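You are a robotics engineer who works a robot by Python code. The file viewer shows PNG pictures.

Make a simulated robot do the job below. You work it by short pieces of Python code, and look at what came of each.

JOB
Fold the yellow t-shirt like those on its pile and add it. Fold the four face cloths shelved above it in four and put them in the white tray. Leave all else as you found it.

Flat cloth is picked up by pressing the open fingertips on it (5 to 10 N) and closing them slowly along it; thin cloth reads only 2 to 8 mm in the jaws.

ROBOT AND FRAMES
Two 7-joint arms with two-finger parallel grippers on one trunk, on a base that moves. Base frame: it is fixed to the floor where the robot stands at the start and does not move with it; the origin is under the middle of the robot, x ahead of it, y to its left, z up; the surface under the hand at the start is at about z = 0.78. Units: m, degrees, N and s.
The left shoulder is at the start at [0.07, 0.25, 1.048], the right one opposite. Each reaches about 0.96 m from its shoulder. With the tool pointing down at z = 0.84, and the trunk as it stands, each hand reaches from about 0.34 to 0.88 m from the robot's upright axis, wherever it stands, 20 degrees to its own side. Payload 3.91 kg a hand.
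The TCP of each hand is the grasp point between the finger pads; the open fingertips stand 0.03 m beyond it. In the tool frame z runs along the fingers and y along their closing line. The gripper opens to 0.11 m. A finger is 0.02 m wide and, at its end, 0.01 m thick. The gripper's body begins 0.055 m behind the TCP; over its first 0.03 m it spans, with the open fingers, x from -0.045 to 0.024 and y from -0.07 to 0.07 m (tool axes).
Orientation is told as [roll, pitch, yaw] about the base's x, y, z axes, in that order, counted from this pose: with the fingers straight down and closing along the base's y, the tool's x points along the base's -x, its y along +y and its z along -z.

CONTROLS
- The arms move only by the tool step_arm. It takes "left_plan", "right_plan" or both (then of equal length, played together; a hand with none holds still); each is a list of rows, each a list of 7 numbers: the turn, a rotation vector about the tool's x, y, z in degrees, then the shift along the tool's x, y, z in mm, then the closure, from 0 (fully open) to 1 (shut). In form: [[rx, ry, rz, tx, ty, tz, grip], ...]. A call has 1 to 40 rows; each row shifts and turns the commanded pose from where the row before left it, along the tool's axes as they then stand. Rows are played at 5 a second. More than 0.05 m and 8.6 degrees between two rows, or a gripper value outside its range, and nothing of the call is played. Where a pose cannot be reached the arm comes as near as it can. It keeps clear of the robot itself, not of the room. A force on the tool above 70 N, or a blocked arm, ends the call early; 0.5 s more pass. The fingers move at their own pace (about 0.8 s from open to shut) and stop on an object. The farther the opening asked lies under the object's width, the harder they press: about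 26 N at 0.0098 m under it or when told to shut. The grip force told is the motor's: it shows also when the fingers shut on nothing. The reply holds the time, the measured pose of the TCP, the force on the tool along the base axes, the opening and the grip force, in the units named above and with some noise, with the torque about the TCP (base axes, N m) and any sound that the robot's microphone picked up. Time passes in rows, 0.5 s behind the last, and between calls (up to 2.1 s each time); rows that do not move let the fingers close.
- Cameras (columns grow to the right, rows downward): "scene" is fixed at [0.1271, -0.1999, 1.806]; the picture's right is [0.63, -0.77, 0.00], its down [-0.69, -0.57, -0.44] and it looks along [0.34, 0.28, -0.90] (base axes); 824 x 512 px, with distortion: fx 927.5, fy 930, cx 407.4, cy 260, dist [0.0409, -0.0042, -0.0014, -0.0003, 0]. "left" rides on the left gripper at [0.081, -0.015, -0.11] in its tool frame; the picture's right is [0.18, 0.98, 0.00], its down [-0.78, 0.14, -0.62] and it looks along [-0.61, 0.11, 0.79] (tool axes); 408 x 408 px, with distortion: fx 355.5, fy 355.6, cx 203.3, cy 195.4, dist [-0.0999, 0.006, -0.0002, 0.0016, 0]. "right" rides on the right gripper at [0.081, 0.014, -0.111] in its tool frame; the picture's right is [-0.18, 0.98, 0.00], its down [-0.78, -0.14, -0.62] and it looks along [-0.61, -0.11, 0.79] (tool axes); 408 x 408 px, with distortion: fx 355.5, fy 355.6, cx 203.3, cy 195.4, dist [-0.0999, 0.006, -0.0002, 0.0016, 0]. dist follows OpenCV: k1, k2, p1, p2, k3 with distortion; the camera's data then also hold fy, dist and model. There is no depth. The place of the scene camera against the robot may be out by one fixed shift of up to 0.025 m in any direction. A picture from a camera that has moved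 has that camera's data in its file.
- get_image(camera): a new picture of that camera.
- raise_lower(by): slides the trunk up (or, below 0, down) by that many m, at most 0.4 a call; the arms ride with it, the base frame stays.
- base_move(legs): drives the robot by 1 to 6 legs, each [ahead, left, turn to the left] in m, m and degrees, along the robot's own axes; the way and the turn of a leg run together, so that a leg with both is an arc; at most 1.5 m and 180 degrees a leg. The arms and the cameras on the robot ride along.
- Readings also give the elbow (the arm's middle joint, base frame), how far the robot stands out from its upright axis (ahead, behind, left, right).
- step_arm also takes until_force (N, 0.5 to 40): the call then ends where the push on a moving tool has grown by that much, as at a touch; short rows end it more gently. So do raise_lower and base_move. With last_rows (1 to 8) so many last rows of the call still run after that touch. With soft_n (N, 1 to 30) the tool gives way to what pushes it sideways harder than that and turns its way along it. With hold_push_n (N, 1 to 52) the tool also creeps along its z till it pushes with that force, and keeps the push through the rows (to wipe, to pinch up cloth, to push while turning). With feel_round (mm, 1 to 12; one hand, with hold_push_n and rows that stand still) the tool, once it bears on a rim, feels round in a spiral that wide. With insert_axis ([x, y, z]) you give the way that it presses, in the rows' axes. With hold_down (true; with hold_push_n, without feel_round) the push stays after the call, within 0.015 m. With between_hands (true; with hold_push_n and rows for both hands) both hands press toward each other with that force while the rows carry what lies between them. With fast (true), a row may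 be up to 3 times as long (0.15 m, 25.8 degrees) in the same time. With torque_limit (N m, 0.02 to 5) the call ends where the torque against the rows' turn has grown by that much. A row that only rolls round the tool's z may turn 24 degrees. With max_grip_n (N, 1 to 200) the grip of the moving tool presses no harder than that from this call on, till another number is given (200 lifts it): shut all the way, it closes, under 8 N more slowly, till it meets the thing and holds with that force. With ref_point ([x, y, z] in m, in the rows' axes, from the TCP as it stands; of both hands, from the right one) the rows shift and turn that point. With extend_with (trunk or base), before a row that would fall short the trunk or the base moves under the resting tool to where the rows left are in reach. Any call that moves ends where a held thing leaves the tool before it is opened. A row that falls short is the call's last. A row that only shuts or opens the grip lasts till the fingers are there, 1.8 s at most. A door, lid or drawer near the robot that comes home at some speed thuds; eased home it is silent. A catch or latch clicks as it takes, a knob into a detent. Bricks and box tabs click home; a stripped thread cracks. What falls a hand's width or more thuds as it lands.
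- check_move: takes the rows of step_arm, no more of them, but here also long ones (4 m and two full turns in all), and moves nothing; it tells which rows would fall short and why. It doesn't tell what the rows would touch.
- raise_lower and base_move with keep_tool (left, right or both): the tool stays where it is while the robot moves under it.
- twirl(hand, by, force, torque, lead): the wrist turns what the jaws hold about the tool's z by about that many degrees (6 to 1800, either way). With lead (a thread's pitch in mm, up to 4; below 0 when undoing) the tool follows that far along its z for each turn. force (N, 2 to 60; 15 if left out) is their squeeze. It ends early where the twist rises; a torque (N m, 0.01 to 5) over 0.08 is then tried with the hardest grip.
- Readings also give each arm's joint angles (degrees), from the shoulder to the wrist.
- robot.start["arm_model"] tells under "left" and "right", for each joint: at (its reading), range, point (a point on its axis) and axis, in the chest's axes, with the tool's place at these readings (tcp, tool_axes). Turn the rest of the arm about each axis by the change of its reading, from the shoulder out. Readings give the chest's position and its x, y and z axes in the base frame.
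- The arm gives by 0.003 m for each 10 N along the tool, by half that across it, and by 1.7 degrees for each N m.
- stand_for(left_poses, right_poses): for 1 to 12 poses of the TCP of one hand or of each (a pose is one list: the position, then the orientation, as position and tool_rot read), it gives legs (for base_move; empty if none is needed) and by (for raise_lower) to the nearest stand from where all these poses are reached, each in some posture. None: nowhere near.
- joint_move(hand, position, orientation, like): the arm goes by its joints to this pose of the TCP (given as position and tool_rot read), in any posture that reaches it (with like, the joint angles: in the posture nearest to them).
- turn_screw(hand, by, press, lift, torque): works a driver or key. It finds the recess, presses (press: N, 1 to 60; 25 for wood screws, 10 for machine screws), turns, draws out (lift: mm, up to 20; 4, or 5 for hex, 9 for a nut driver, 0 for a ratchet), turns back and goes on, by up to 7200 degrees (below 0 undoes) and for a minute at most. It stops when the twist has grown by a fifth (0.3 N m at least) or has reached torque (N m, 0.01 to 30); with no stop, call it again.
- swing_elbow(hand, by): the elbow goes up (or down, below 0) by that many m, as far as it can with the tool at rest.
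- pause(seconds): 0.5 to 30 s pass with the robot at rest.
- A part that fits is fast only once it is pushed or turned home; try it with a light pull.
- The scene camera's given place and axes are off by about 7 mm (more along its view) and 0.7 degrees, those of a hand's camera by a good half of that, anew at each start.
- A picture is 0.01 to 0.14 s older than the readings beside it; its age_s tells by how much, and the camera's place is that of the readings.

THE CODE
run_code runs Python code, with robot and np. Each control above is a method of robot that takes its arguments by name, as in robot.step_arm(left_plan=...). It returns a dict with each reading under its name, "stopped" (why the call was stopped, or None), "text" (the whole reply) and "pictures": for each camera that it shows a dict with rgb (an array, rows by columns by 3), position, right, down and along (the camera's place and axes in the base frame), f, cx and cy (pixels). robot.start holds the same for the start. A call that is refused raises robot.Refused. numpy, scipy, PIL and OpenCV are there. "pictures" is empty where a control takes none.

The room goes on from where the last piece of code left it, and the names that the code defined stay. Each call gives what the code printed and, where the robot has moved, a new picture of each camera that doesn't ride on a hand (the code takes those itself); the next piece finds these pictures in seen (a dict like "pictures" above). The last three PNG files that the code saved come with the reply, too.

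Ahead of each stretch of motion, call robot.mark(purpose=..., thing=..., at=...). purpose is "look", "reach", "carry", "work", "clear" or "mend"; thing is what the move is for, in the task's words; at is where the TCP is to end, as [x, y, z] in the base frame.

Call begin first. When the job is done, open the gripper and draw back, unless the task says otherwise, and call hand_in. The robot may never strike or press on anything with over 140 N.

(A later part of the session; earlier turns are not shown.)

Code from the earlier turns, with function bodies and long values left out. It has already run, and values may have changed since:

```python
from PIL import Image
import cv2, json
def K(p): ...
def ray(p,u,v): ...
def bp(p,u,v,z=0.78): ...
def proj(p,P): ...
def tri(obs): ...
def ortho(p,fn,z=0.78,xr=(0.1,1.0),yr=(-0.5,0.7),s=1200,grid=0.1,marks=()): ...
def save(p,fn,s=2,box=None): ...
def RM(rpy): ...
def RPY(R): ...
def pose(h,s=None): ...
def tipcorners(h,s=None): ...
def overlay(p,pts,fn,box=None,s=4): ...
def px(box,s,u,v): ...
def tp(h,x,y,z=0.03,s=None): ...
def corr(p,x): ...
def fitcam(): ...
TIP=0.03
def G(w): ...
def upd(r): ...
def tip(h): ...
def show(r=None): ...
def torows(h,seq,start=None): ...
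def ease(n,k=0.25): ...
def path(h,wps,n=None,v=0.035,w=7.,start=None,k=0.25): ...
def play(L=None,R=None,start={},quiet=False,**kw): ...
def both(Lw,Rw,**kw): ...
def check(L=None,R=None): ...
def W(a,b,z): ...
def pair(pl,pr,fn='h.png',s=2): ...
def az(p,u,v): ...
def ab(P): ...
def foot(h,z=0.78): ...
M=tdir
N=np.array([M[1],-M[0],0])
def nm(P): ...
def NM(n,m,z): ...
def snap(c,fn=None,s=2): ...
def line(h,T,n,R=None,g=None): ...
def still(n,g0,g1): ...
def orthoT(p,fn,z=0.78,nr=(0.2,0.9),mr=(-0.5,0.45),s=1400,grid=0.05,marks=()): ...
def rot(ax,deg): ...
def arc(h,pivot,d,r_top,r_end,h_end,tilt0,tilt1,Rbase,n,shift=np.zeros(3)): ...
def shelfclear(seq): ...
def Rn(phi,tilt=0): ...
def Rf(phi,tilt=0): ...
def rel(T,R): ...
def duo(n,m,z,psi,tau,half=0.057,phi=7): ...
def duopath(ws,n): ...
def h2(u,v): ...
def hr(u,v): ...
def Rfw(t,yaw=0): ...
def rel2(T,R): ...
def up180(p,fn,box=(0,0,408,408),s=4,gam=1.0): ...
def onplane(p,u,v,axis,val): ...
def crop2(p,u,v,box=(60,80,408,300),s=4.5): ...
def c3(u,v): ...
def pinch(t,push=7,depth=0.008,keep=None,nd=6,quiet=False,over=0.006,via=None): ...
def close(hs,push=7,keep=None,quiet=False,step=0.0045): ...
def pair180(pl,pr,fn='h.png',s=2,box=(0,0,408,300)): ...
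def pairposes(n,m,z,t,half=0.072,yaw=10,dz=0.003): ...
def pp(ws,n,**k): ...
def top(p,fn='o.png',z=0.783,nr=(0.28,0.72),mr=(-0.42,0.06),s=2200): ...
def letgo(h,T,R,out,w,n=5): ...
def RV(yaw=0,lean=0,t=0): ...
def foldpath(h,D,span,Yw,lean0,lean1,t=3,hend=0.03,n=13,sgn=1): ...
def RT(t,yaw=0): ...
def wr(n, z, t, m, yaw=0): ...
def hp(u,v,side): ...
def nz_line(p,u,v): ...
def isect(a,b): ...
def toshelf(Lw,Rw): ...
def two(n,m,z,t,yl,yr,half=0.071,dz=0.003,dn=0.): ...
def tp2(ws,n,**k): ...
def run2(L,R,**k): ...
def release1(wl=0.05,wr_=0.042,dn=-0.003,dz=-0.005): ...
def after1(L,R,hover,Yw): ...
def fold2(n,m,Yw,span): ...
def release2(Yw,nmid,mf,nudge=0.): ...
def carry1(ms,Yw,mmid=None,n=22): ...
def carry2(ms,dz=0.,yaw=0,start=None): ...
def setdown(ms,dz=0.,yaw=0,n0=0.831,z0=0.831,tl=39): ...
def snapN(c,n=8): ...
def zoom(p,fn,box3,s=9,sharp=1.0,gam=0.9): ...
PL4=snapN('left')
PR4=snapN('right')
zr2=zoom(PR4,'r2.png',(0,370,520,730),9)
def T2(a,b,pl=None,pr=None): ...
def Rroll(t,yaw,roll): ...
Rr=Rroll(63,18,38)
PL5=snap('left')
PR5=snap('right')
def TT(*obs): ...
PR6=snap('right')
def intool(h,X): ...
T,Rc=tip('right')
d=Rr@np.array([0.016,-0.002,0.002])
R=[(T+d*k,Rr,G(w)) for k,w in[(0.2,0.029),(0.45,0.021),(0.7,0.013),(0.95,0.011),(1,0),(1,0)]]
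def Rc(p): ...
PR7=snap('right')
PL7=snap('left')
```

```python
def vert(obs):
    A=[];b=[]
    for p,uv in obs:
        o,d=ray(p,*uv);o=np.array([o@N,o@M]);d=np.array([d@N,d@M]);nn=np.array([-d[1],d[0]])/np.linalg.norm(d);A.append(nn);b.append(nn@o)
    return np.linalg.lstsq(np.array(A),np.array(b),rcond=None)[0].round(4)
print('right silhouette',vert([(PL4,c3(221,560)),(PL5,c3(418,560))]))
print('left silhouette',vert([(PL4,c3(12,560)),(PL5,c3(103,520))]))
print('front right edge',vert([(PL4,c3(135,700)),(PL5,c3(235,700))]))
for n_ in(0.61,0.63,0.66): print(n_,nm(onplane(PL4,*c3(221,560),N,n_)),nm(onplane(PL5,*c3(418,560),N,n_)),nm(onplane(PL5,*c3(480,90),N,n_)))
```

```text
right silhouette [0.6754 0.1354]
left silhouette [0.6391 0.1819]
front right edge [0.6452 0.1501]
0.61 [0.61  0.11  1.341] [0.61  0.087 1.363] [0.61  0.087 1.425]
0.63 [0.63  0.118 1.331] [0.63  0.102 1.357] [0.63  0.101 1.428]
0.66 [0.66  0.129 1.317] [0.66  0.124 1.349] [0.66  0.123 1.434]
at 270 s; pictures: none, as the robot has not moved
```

```python
Lw=[(NM(0.675,0.062,1.358),Rfw(54,26),G(0.043)),(NM(0.712,0.074,1.330),Rfw(55,28),G(0.043))]
Rw=[(NM(0.752,-0.085,1.338),Rroll(60,20,18),1.),(NM(0.738,-0.108,1.336),Rfw(55,21),1.)]
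robot.mark(purpose='reach',thing='purple face cloth: left front corner',at=(NM(0.714,0.075,1.31)-Rfw(55,28)[:,2]*TIP).tolist())
toshelf(Lw,Rw)
PR8=snap('right');up180(PR8,'r.png',(0,0,408,300),3.5,0.8)
PL8=snap('left');up180(PL8,'l.png',(0,0,408,300),3.5,0.9)
```

```text
every row is in reach 7
t 272.3 stopped: None
  left tip [0.6507 0.2993 1.3298] rot [-0.5, -54.8, 47.2] F [-0.6, 0.9, 0.9] w 0.0442 gf 0.1 q [140.1, -0.9, -120.3, 47.7, 99.0, -75.0, 58.6] el [0.1752, 0.2267, 1.3439]
  right tip [0.7341 0.1356 1.3359] rot [0.2, -54.8, 39.6] F [0.3, 0.2, 0.5] w 0.0032 gf 9.1 q [128.7, 23.7, -88.9, 64.7, 84.8, -74.0, 35.3] el [0.5131, -0.292, 1.2782]
  * left joints allow a turn about the tool's z of: [230.0, -110.0]
  * right joints allow a turn about the tool's z of: [140.0, -200.0]
at 272 s; pictures: scene, r.png, l.png
```

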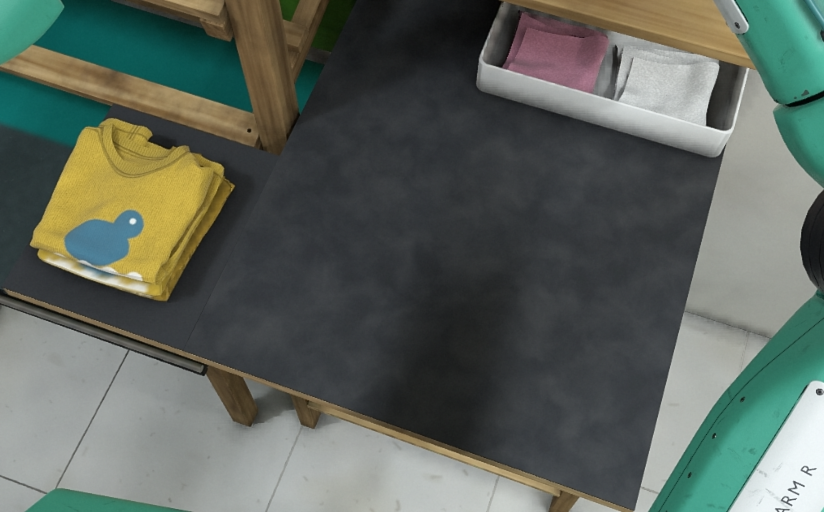

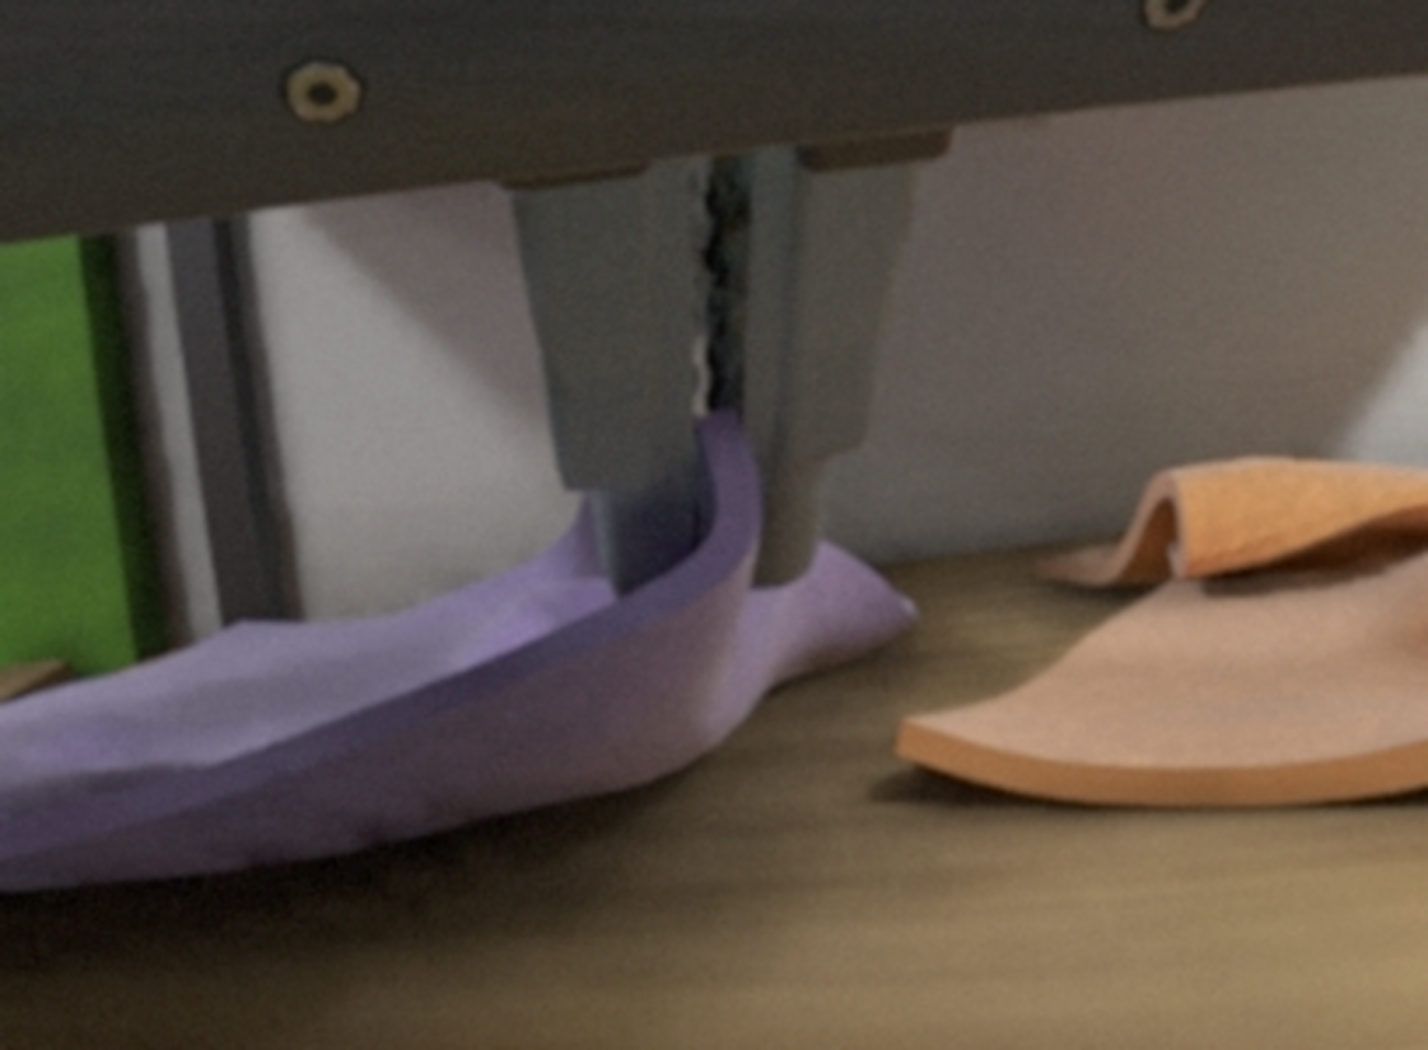

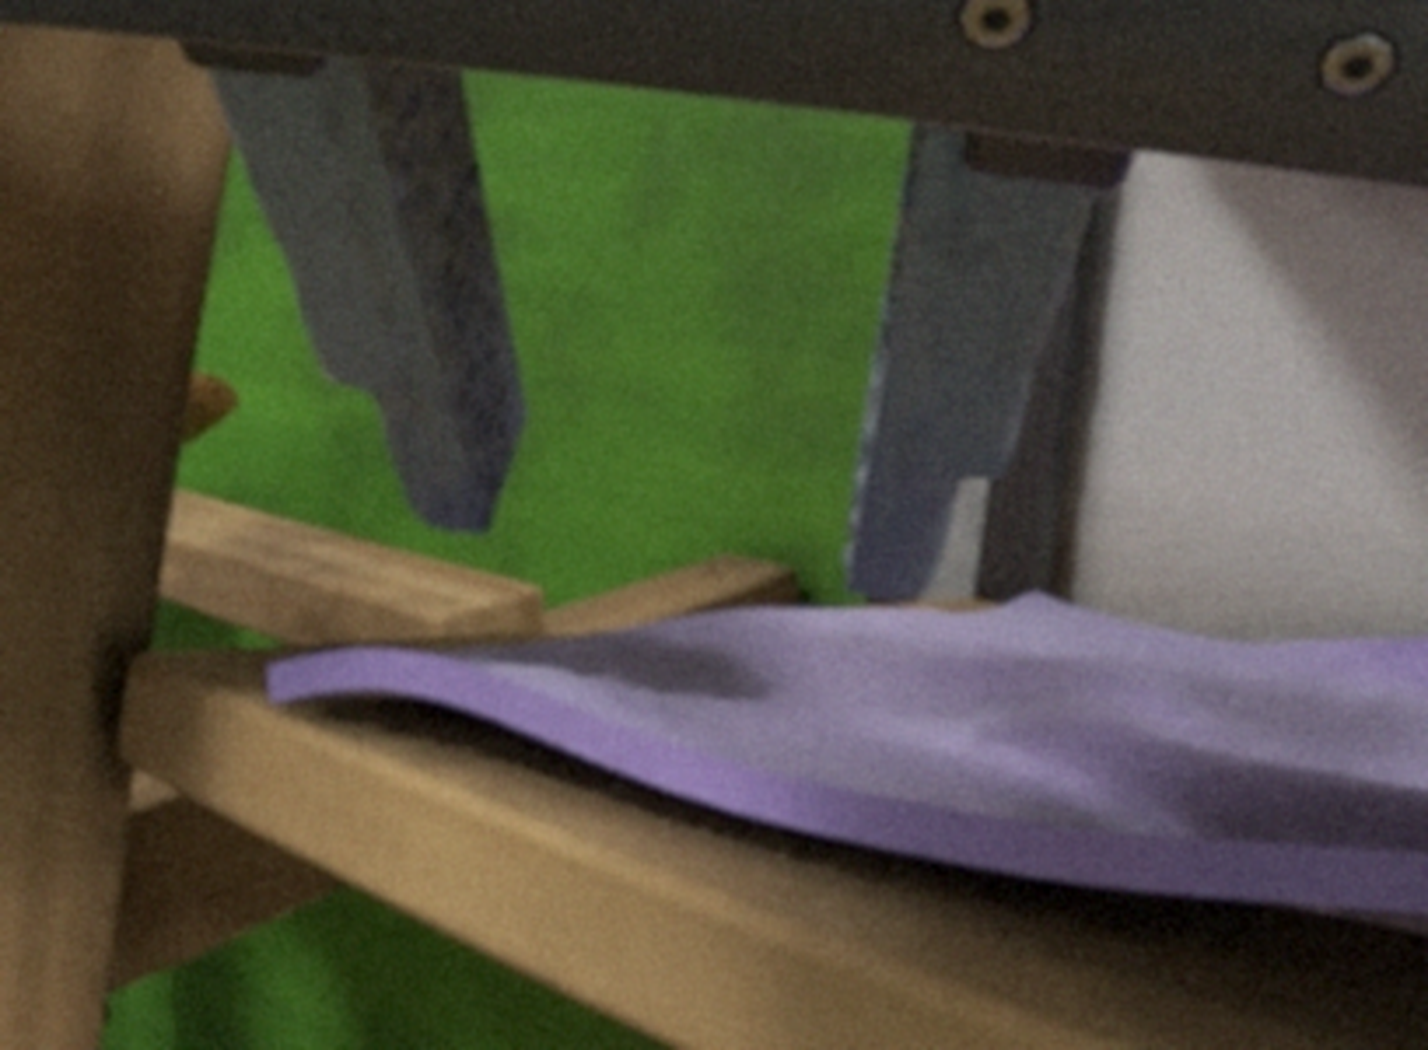

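```python
for z in(1.30,1.304,1.308):
    print(z,'shelf',nm(bp(PL8,*c3(135,660),z)),nm(bp(PL8,*c3(900,1010),z)),'cloth bottom edge',[nm(bp(PL8,*c3(*q),z)).tolist() for q in[(275,703),(400,697),(600,765),(850,845),(1100,885),(1400,910)]])
print('side edge',[nm(bp(PL8,*c3(*q),1.305)).tolist() for q in[(550,645),(740,607),(1037,593)]])
print('shadow edge',[nm(bp(PL8,*c3(*q),1.30)).tolist() for q in[(300,712),(600,800),(850,875),(1100,935)]])
print(nm(PL8['position']),[nm(c).tolist() for c in tipcorners('left')])
print('R view front edge',[nm(bp(PR8,*c3(*q),1.315)).tolist() for q in[(0,850),(200,800)]])
```

```text
1.3 shelf [0.669 0.122 1.3  ] [0.665 0.014 1.3  ] cloth bottom edge [[0.674, 0.1, 1.3], [0.691, 0.097, 1.3], [0.693, 0.065, 1.3], [0.696, 0.034, 1.3], [0.708, 0.012, 1.3], [0.729, -0.015, 1.3]]
1.304 shelf [0.66  0.108 1.304] [0.657 0.011 1.304] cloth bottom edge [[0.665, 0.088, 1.304], [0.68, 0.085, 1.304], [0.682, 0.057, 1.304], [0.684, 0.029, 1.304], [0.695, 0.009, 1.304], [0.715, -0.015, 1.304]]
1.308 shelf [0.651 0.094 1.308] [0.649 0.008 1.308] cloth bottom edge [[0.655, 0.077, 1.308], [0.669, 0.074, 1.308], [0.671, 0.049, 1.308], [0.673, 0.024, 1.308], [0.683, 0.006, 1.308], [0.7, -0.016, 1.308]]
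side edge [[0.718, 0.096, 1.305], [0.788, 0.108, 1.305], [0.928, 0.096, 1.305]]
shadow edge [[0.674, 0.096, 1.3], [0.683, 0.058, 1.3], [0.688, 0.03, 1.3], [0.694, 0.008, 1.3]]
[ 0.579 -0.019  1.341] [[0.707, 0.096, 1.338], [0.703, 0.105, 1.338], [0.697, 0.09, 1.322], [0.692, 0.099, 1.321], [0.728, 0.057, 1.338], [0.733, 0.048, 1.338], [0.718, 0.051, 1.322], [0.722, 0.042, 1.322]]
R view front edge [[0.69, -0.038, 1.315], [0.706, -0.053, 1.315]]
at 272 s; pictures: none, as the robot has not moved
```

```python
Rl=Rfw(55,28)
r=pinch({'left':(NM(0.697,0.076,1.311),Rl)},via={'left':(NM(0.702,0.0755,1.324),Rl,G(0.036))},over=0.005,nd=7)
PL9=snap('left');up180(PL9,'l.png',(0,0,408,300),3.5,0.9)
```

```text
touch {'left': [0.696, 0.075, 1.312]} stopped in row 7 (left hand): th
t 282.4 stopped: None
  left tip [0.6341 0.2956 1.3109] rot [-0.1, -55.2, 47.2] F [0.3, 0.5, 6.1] w 0.0049 gf 7.6 q [142.2, 2.2, -121.3, 57.0, 97.7, -73.7, 64.3] el [0.154, 0.2411, 1.3541]
  right tip [0.7339 0.136  1.3361] rot [0.1, -54.8, 39.7] F [-0.3, 1.1, 0.3] w 0.0032 gf 9.4 q [128.6, 23.6, -88.9, 64.6, 84.8, -73.9, 35.2] el [0.5131, -0.291, 1.2781]
  * left_mean force: [0.32, 0.51, 6.85]
  * right_mean force: [-0.18, 0.81, 0.37]
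  * left joints allow a turn about the tool's z of: [230.0, -110.0]
[[0.696, 0.075, 1.311]]
at 282 s; pictures: scene, l.png
```

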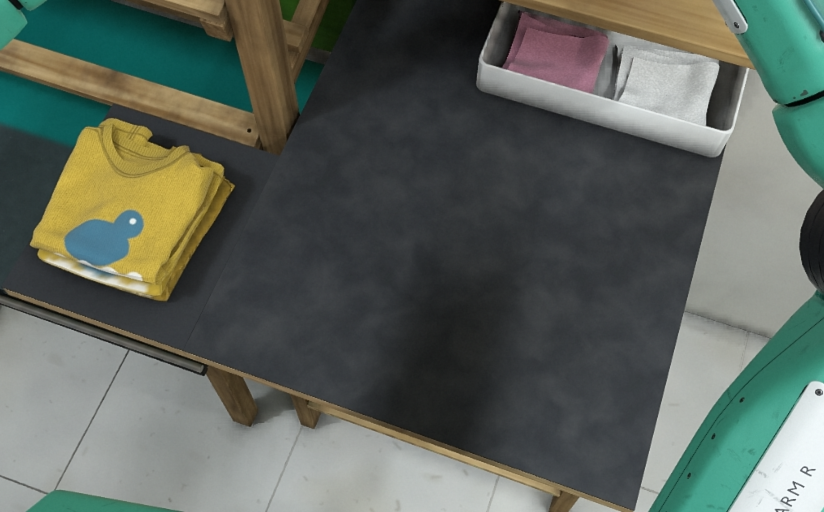

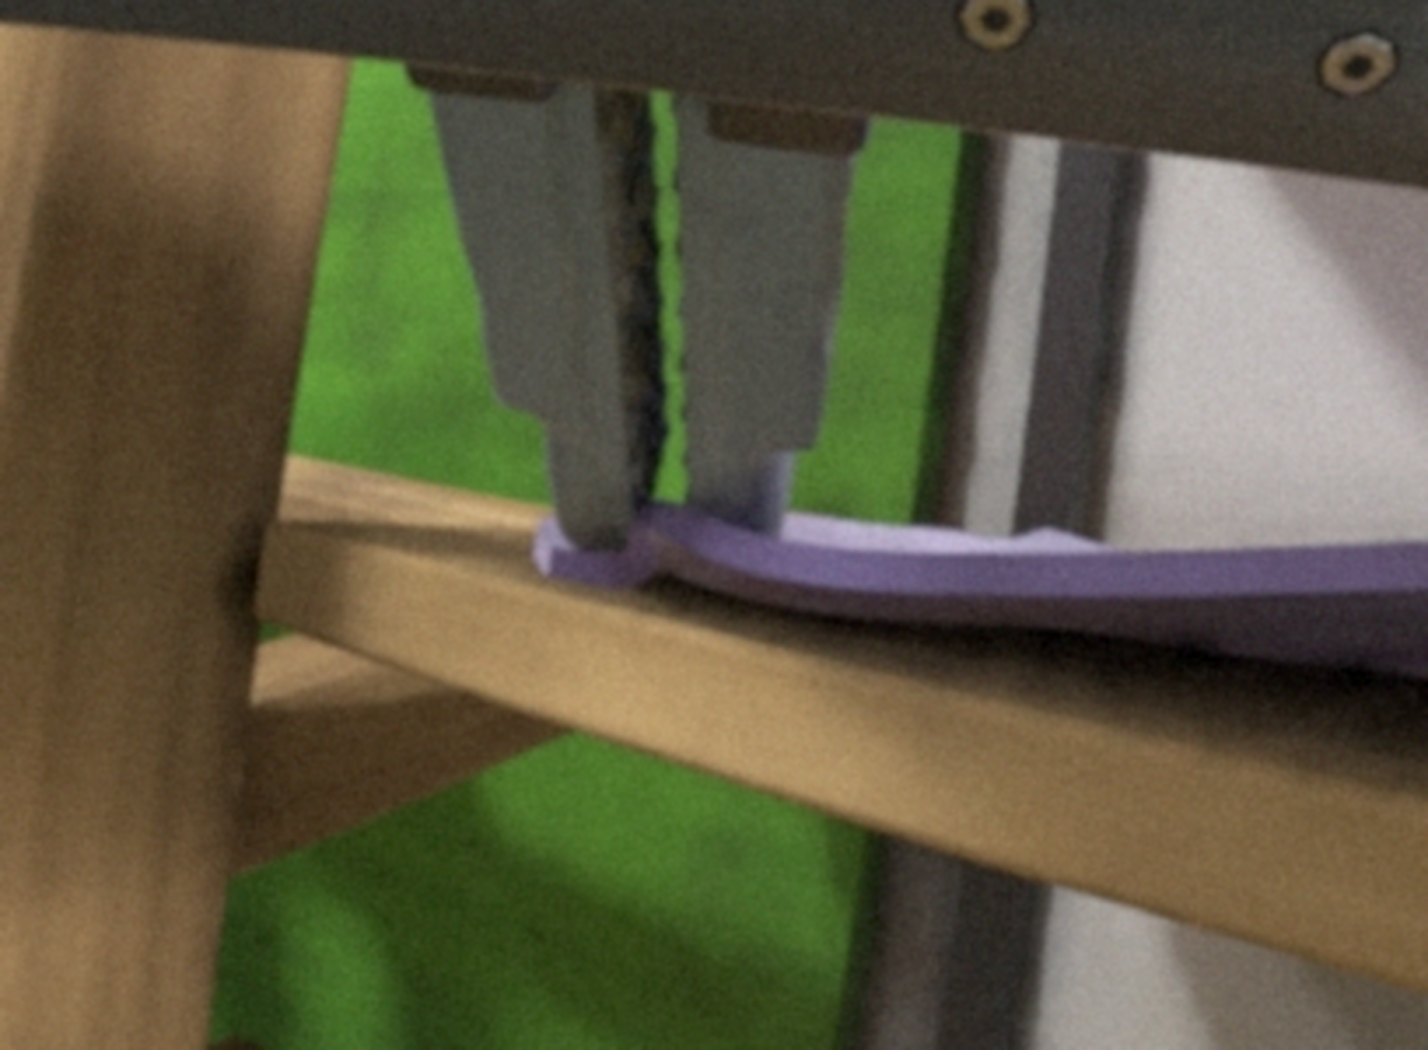

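```python
Lw=[(NM(0.694,0.072,1.335),Rfw(55,28),1.),(NM(0.635,0.072,1.365),Rfw(54,24),1.),(NM(0.565,0.072,1.40),Rfw(50,15),1.),(NM(0.49,0.068,1.41),Rfw(45,5),1.)]
Rw=[(NM(0.725,-0.102,1.345),Rfw(55,21),1.),(NM(0.655,-0.104,1.365),Rfw(54,19),1.),(NM(0.572,-0.105,1.398),Rfw(50,14),1.),(NM(0.49,-0.11,1.405),Rfw(45,10),1.)]
L=path('left',Lw,n=14);R=path('right',Rw,n=14)
print([round(float(np.linalg.norm(a[0]-b[0])),3) for a,b in zip(L,R)])
robot.mark(purpose='carry',thing='purple face cloth',at=NM(0.61,-0.10,0.87).tolist())
run2(L,R)
pl=snap('left');pr=snap('right');pair180(pl,pr,'h.png')
```

```text
[0.186, 0.178, 0.171, 0.172, 0.176, 0.177, 0.177, 0.177, 0.177, 0.177, 0.178, 0.178, 0.178, 0.178]
t 285.8 stopped: None
  left tip [0.4426 0.2242 1.4087] rot [0.1, -45.0, 23.6] F [-0.6, 0.9, 0.7] w 0.0036 gf 2.4 q [154.8, 21.9, -102.5, 74.8, 112.0, -86.6, 45.9] el [0.01, 0.3101, 1.385]
  right tip [0.4989 0.0545 1.4043] rot [-0.2, -45.2, 28.9] F [0.3, 0.0, 0.5] w 0.0032 gf 9.0 q [146.8, 22.0, -84.6, 79.4, 98.1, -102.5, 59.7] el [0.4321, -0.326, 1.3619]
  * left joints allow a turn about the tool's z of: [220.0, -130.0]
  * right joints allow a turn about the tool's z of: [110.0, -230.0]
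at 286 s; pictures: scene, h.png
```

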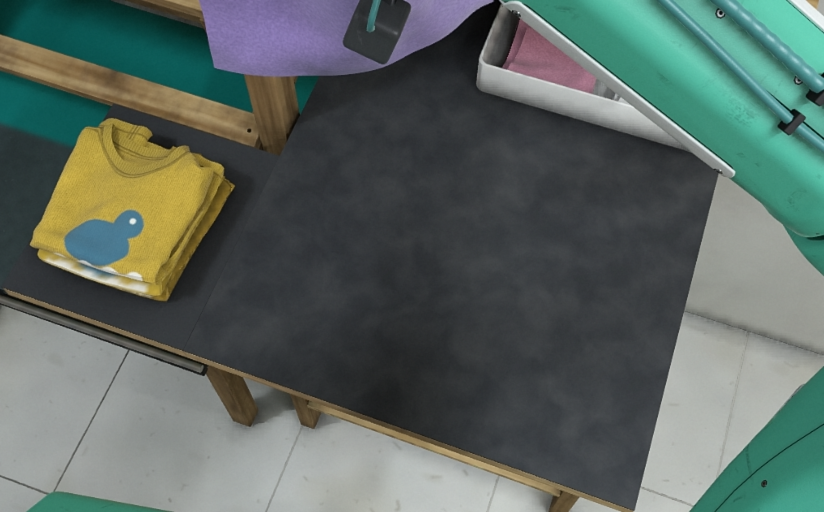

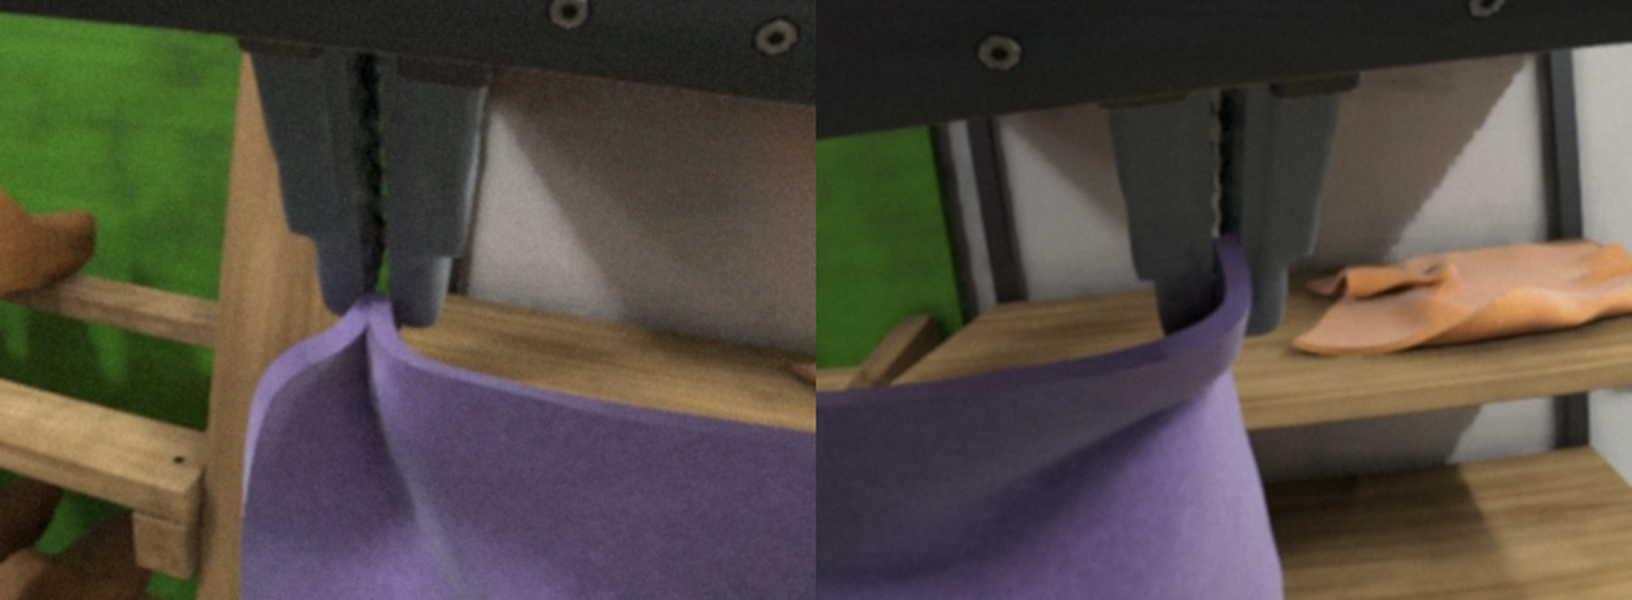

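```python
PR10=pr
mm=-0.195
ws=[(0.445,-0.10,1.27,38,-3,10),(0.40,-0.18,1.09,31,-9,10),(0.40,mm,1.005,30,-10,10),(0.465,mm,0.955,30,-10,10),(0.54,mm,0.89,30,-10,10),(0.625,mm,0.848,30,-10,10)]
L,R=tp2(ws,32,half=0.086)
print([round(float(np.linalg.norm(a[0]-b[0])),3) for a,b in zip(L,R)],shelfclear(L[20:]),shelfclear(R[20:]))
run2(L,R)
ps=snap('scene');top(ps);pl=snap('left');pr=snap('right');pair180(pl,pr,'h.png')
```

```text
[0.179, 0.178, 0.178, 0.177, 0.176, 0.175, 0.174, 0.174, 0.173, 0.173, 0.173, 0.172, 0.172, 0.172, 0.172, 0.172, 0.172, 0.172, 0.172, 0.172, 0.172, 0.172, 0.172, 0.172, 0.172, 0.172, 0.172, 0.172, 0.172, 0.172, 0.172, 0.172] 0.071 0.075
right hand would fall short: row 19 (row 19: joint 4 at its end (1 is at the shoulder); short by 0.018 m and 0.0 degrees; another posture of the arm reaches the last pose; with extend_with the robot looks for a place from which the rows are in reach)
at 289 s; pictures: scene, o.png, h.png
```

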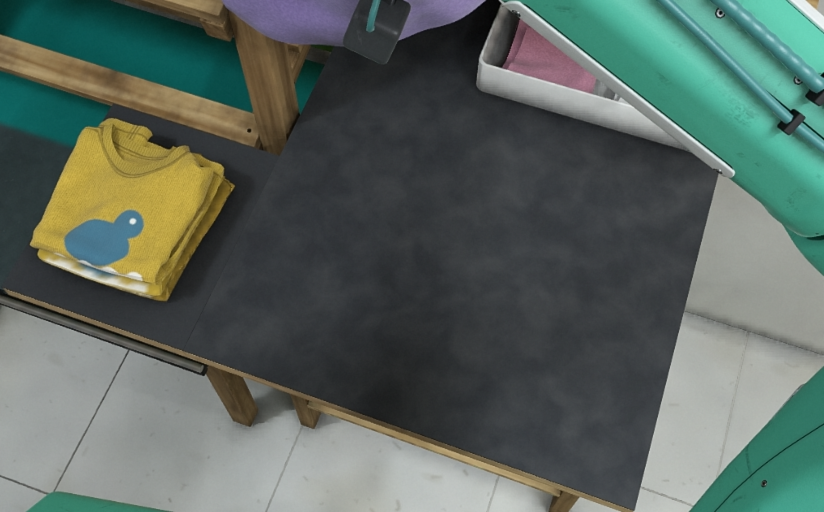

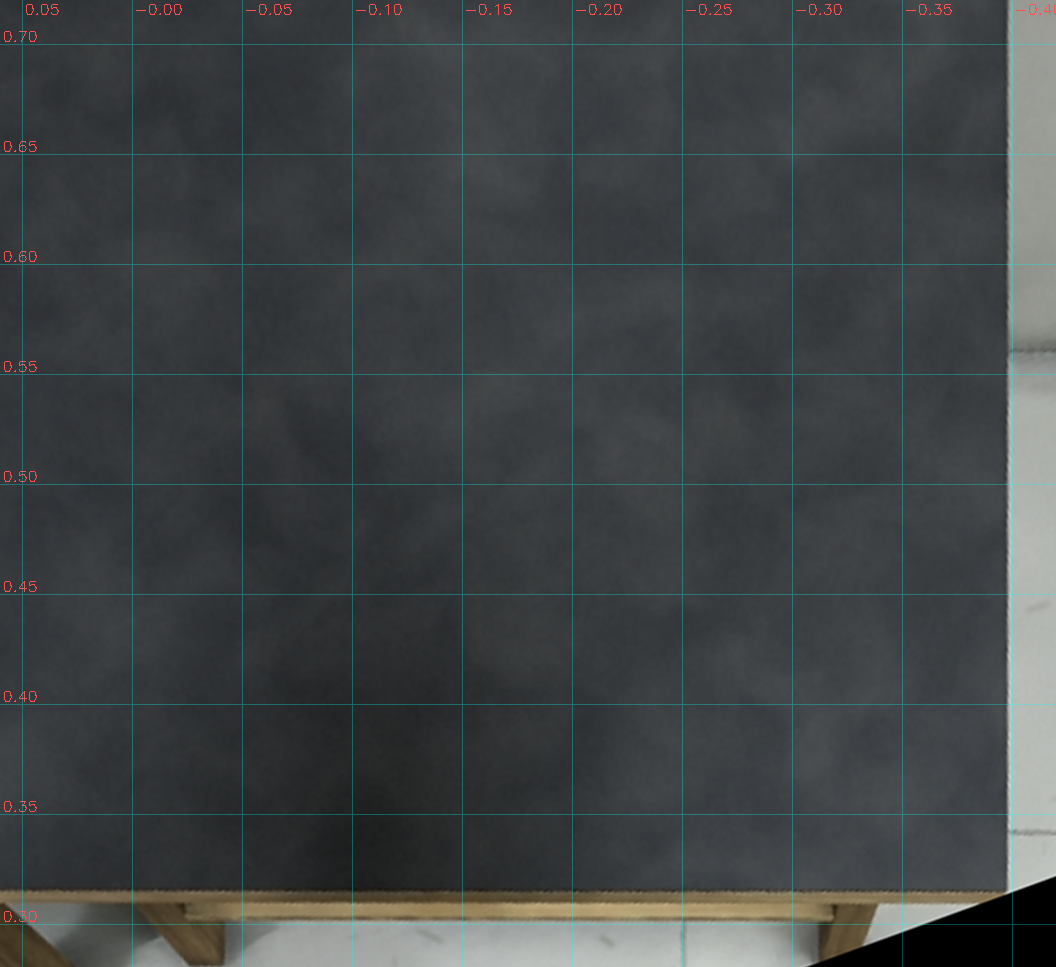

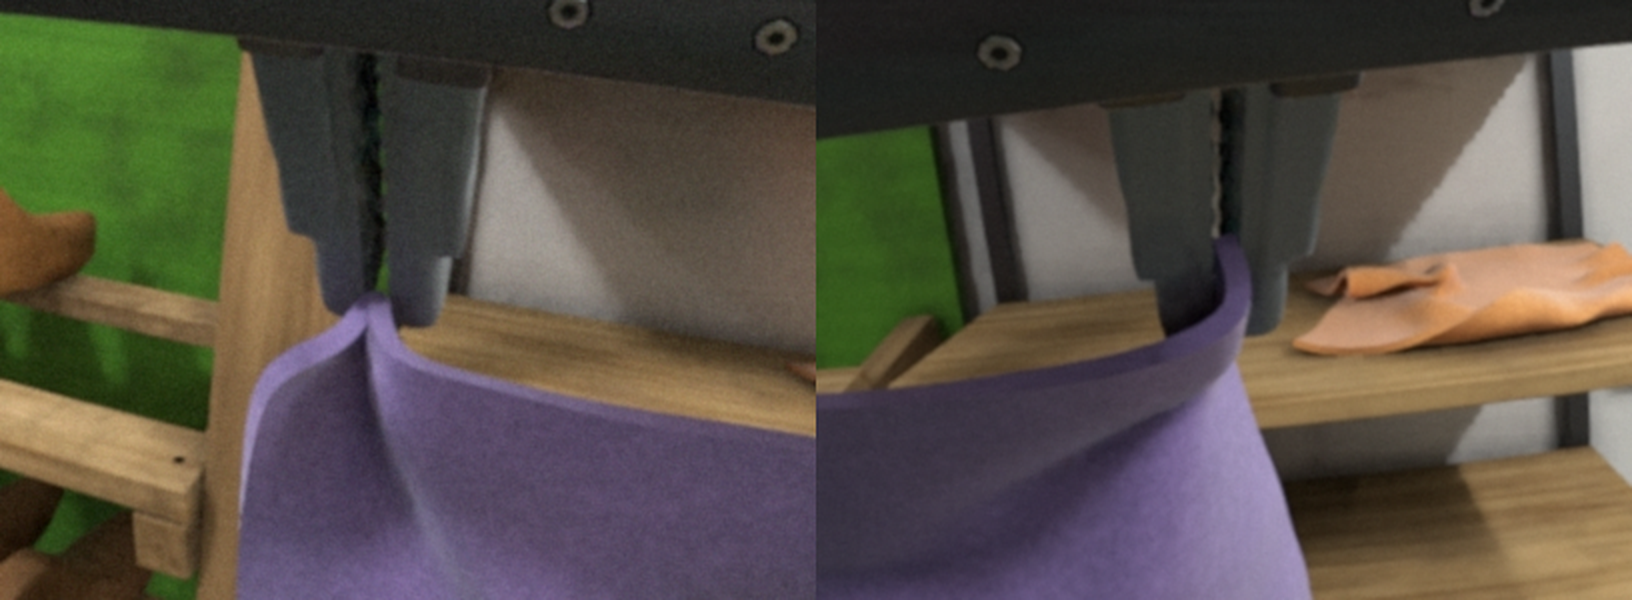

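```python
def layws(mm,n0,t0,yr=10):
    return [(0.45,-0.09,1.27,36,-3,10),(n0,mm+0.015,1.09,t0,-9,yr),(n0,mm,1.005,t0,-10,yr),(n0+0.06,mm,0.955,(t0+30)/2,-10,yr),(n0+0.135,mm,0.89,30,-10,10),(n0+0.22,mm,0.848,30,-10,10)]
for mm,n0,t0,yr in[(-0.185,0.41,25,10),(-0.18,0.415,26,10),(-0.175,0.42,24,10)]:
    L,R=tp2(layws(mm,n0,t0,yr),32,half=0.086)
    print(mm,n0,t0,robot.check_move(left_plan=torows('left',L),right_plan=torows('right',R))['text'][:130],shelfclear(L[20:]))
```

```text
-0.185 0.41 25 every row is in reach 0.067
-0.18 0.415 26 every row is in reach 0.063
-0.175 0.42 24 every row is in reach 0.059
at 291 s; pictures: scene
```

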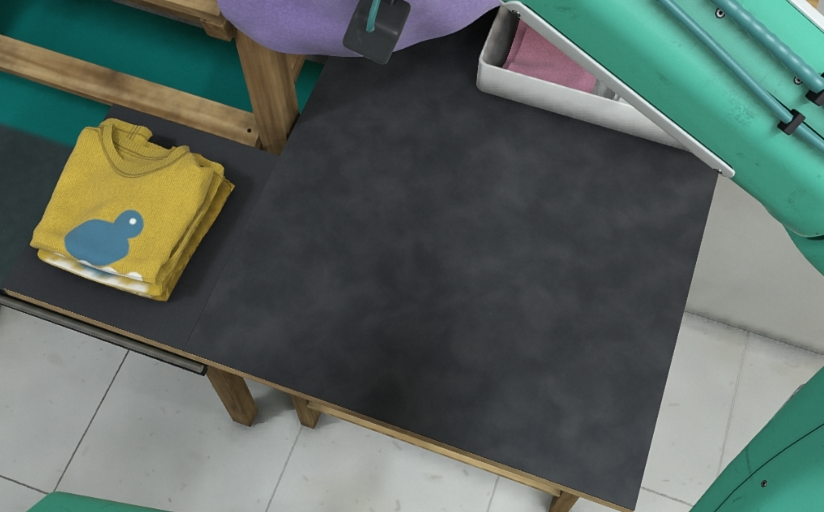

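```python
mm=-0.18
L,R=tp2(layws(mm,0.415,26),32,half=0.086)
run2(L,R)
ps=snap('scene');top(ps);pl=snap('left');pr=snap('right');pair180(pl,pr,'h.png')
```

```text
t 297.8 stopped: None
  left tip [0.6296 0.1137 0.8506] rot [-0.1, -29.7, 9.1] F [-0.5, 0.8, 0.4] w 0.0034 gf 2.7 q [115.5, 2.1, -122.9, 87.8, 88.9, -46.4, 67.8] el [0.2509, 0.2971, 1.206]
  right tip [ 0.6844 -0.0485  0.8442] rot [0.1, -29.6, 28.9] F [0.0, -0.2, 0.2] w 0.0032 gf 8.6 q [103.8, 54.7, -107.9, 114.4, 66.8, -67.2, 67.4] el [0.556, -0.4669, 1.0958]
  * left joints allow a turn about the tool's z of: [240.0, -100.0]
  * right joints allow a turn about the tool's z of: [110.0, -250.0]
at 298 s; pictures: scene, o.png, h.png
```

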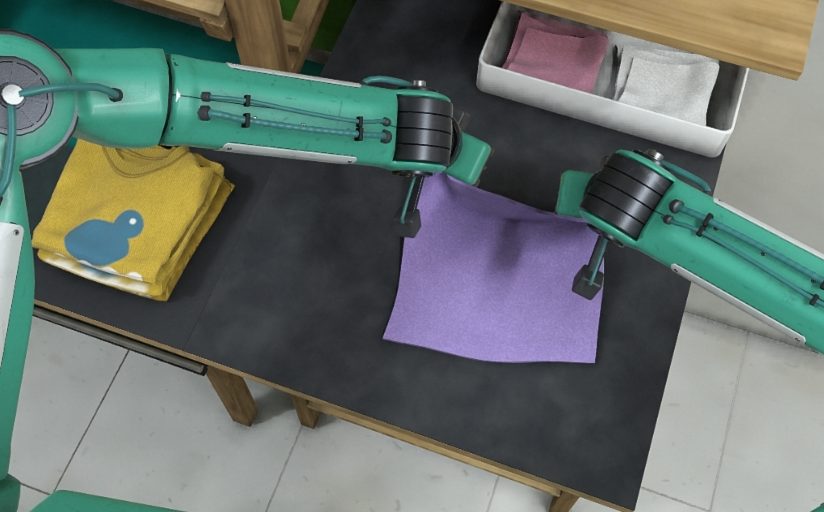

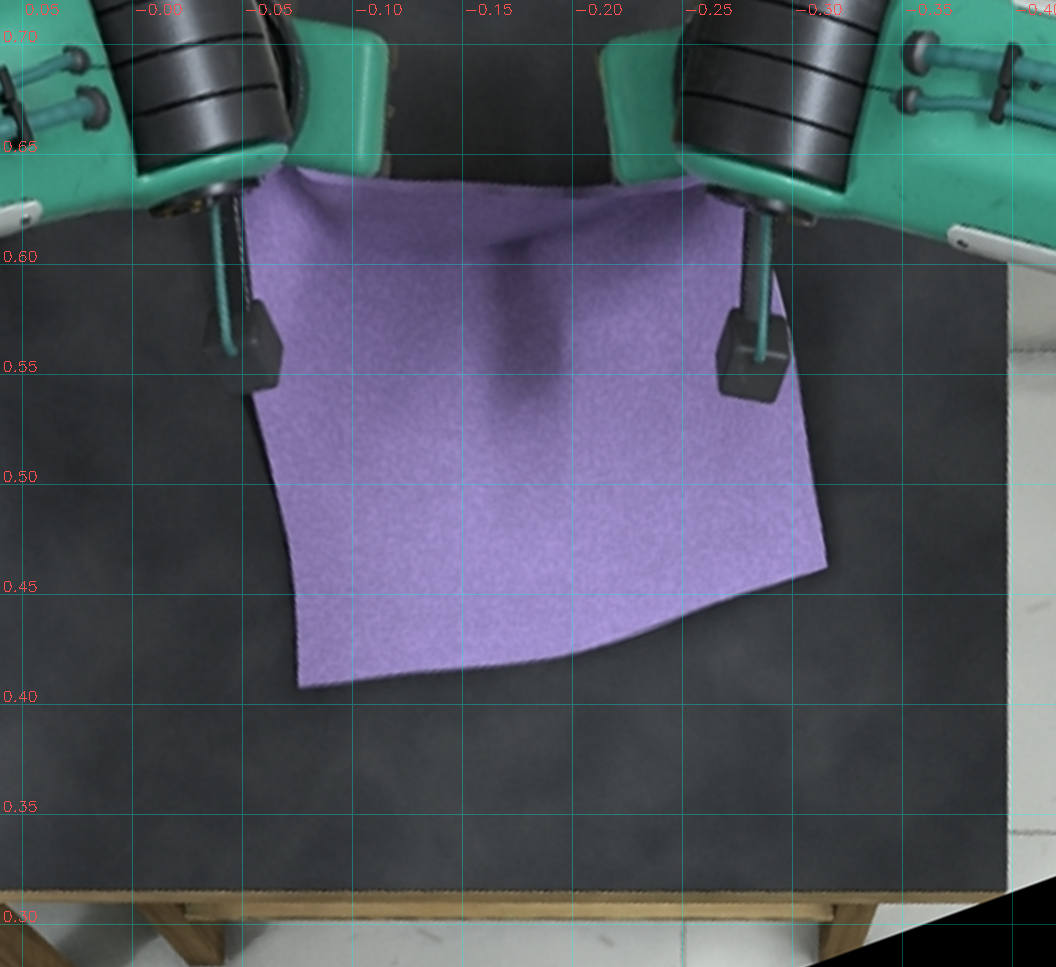

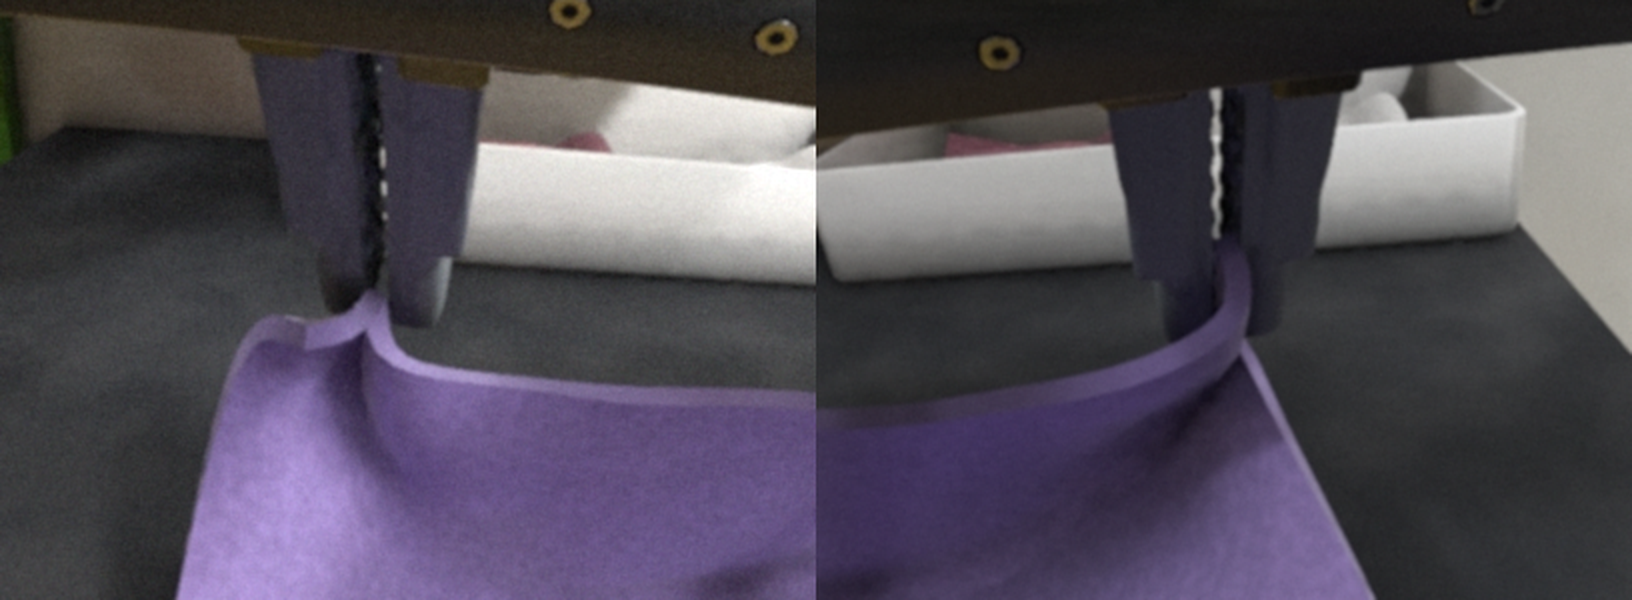

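```python
TL,_=tip('left');TR,_=tip('right')
L=path('left',[(NM(0.667,-0.094,0.846),Rfw(33,-10),1.)],n=4);R=path('right',[(NM(0.657,-0.268,0.836),Rfw(33,10),1.)],n=4)
print(shelfclear(L),shelfclear(R));run2(L,R)
ps=snap('scene');top(ps)
```

```text
0.053 0.068
t 299.6 stopped: None
  left tip [0.6619 0.1258 0.8452] rot [0.3, -33.1, 8.6] F [-0.5, 0.8, 0.2] w 0.0034 gf 3.3 q [113.5, 0.6, -124.3, 82.9, 86.2, -43.6, 67.1] el [0.2611, 0.2909, 1.1938]
  right tip [ 0.7087 -0.041   0.836 ] rot [0.3, -33.2, 28.6] F [0.1, 0.1, 0.6] w 0.0032 gf 8.9 q [101.6, 54.3, -108.0, 111.9, 62.0, -63.9, 68.1] el [0.559, -0.4631, 1.0888]
  * left joints allow a turn about the tool's z of: [230.0, -110.0]
  * right joints allow a turn about the tool's z of: [110.0, -250.0]
at 300 s; pictures: scene, o.png
```

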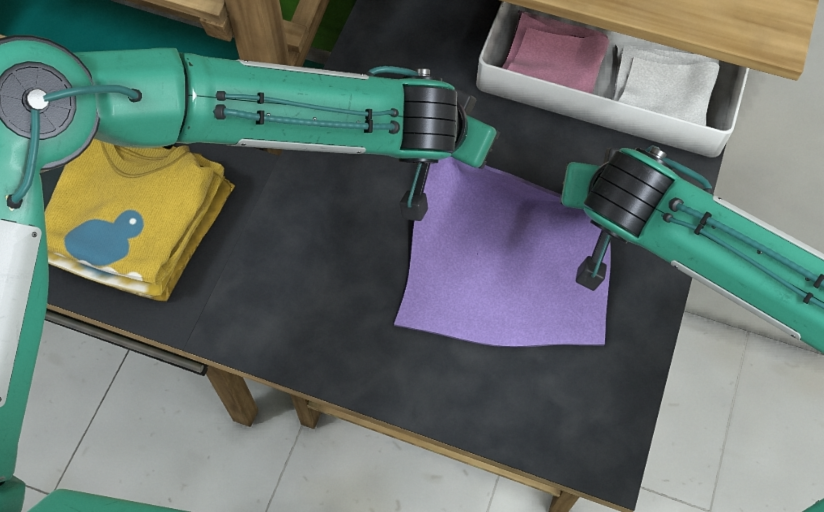

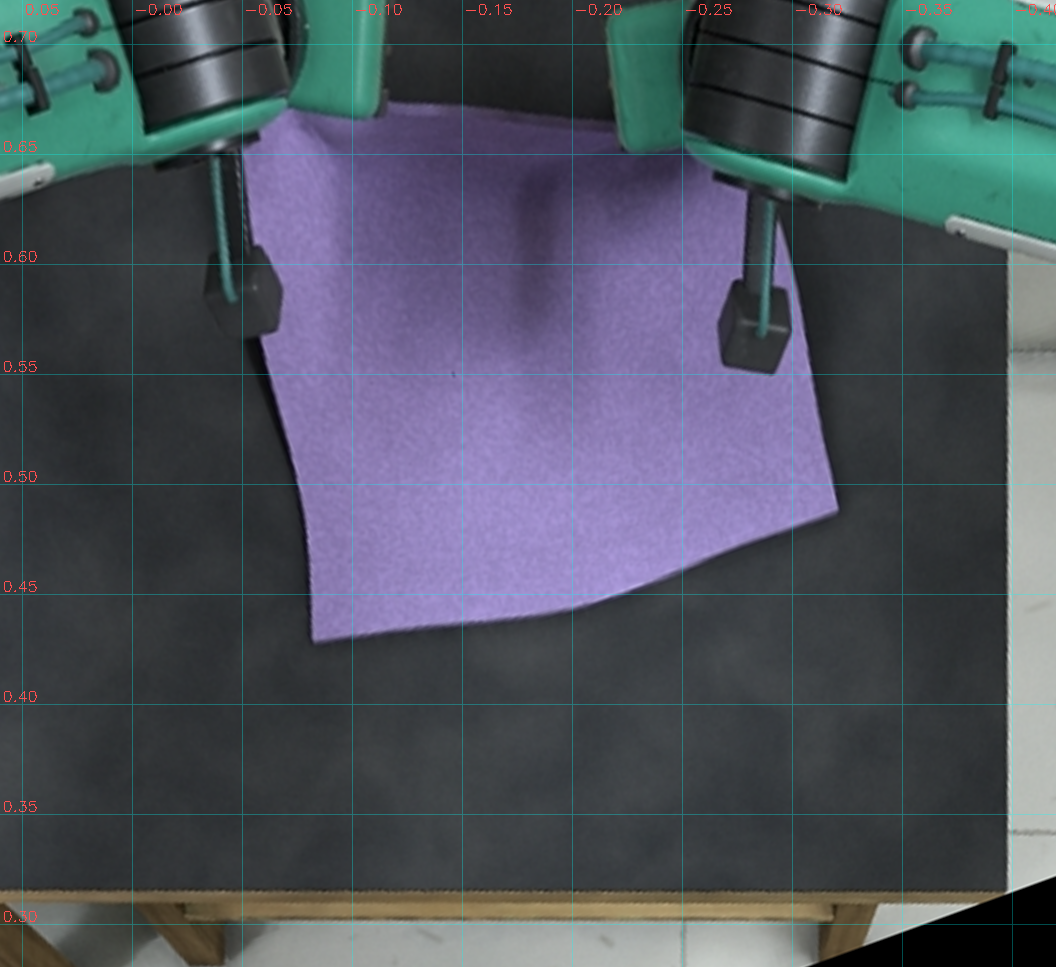

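```python
ps=snap('scene')
a=ps['rgb'].astype(np.float32);a=np.clip((a+1.0*(a-cv2.GaussianBlur(a,(0,0),1.2))-20)*1.3,0,255).astype(np.uint8)
Image.fromarray(a).crop((380,150,630,360)).resize((1500,1260),Image.BICUBIC).save('s.png')
pr=snap('right');pl=snap('left');pair180(pl,pr,'h.png',2,(0,0,408,408))
```

```text
at 300 s; pictures: s.png, h.png
```

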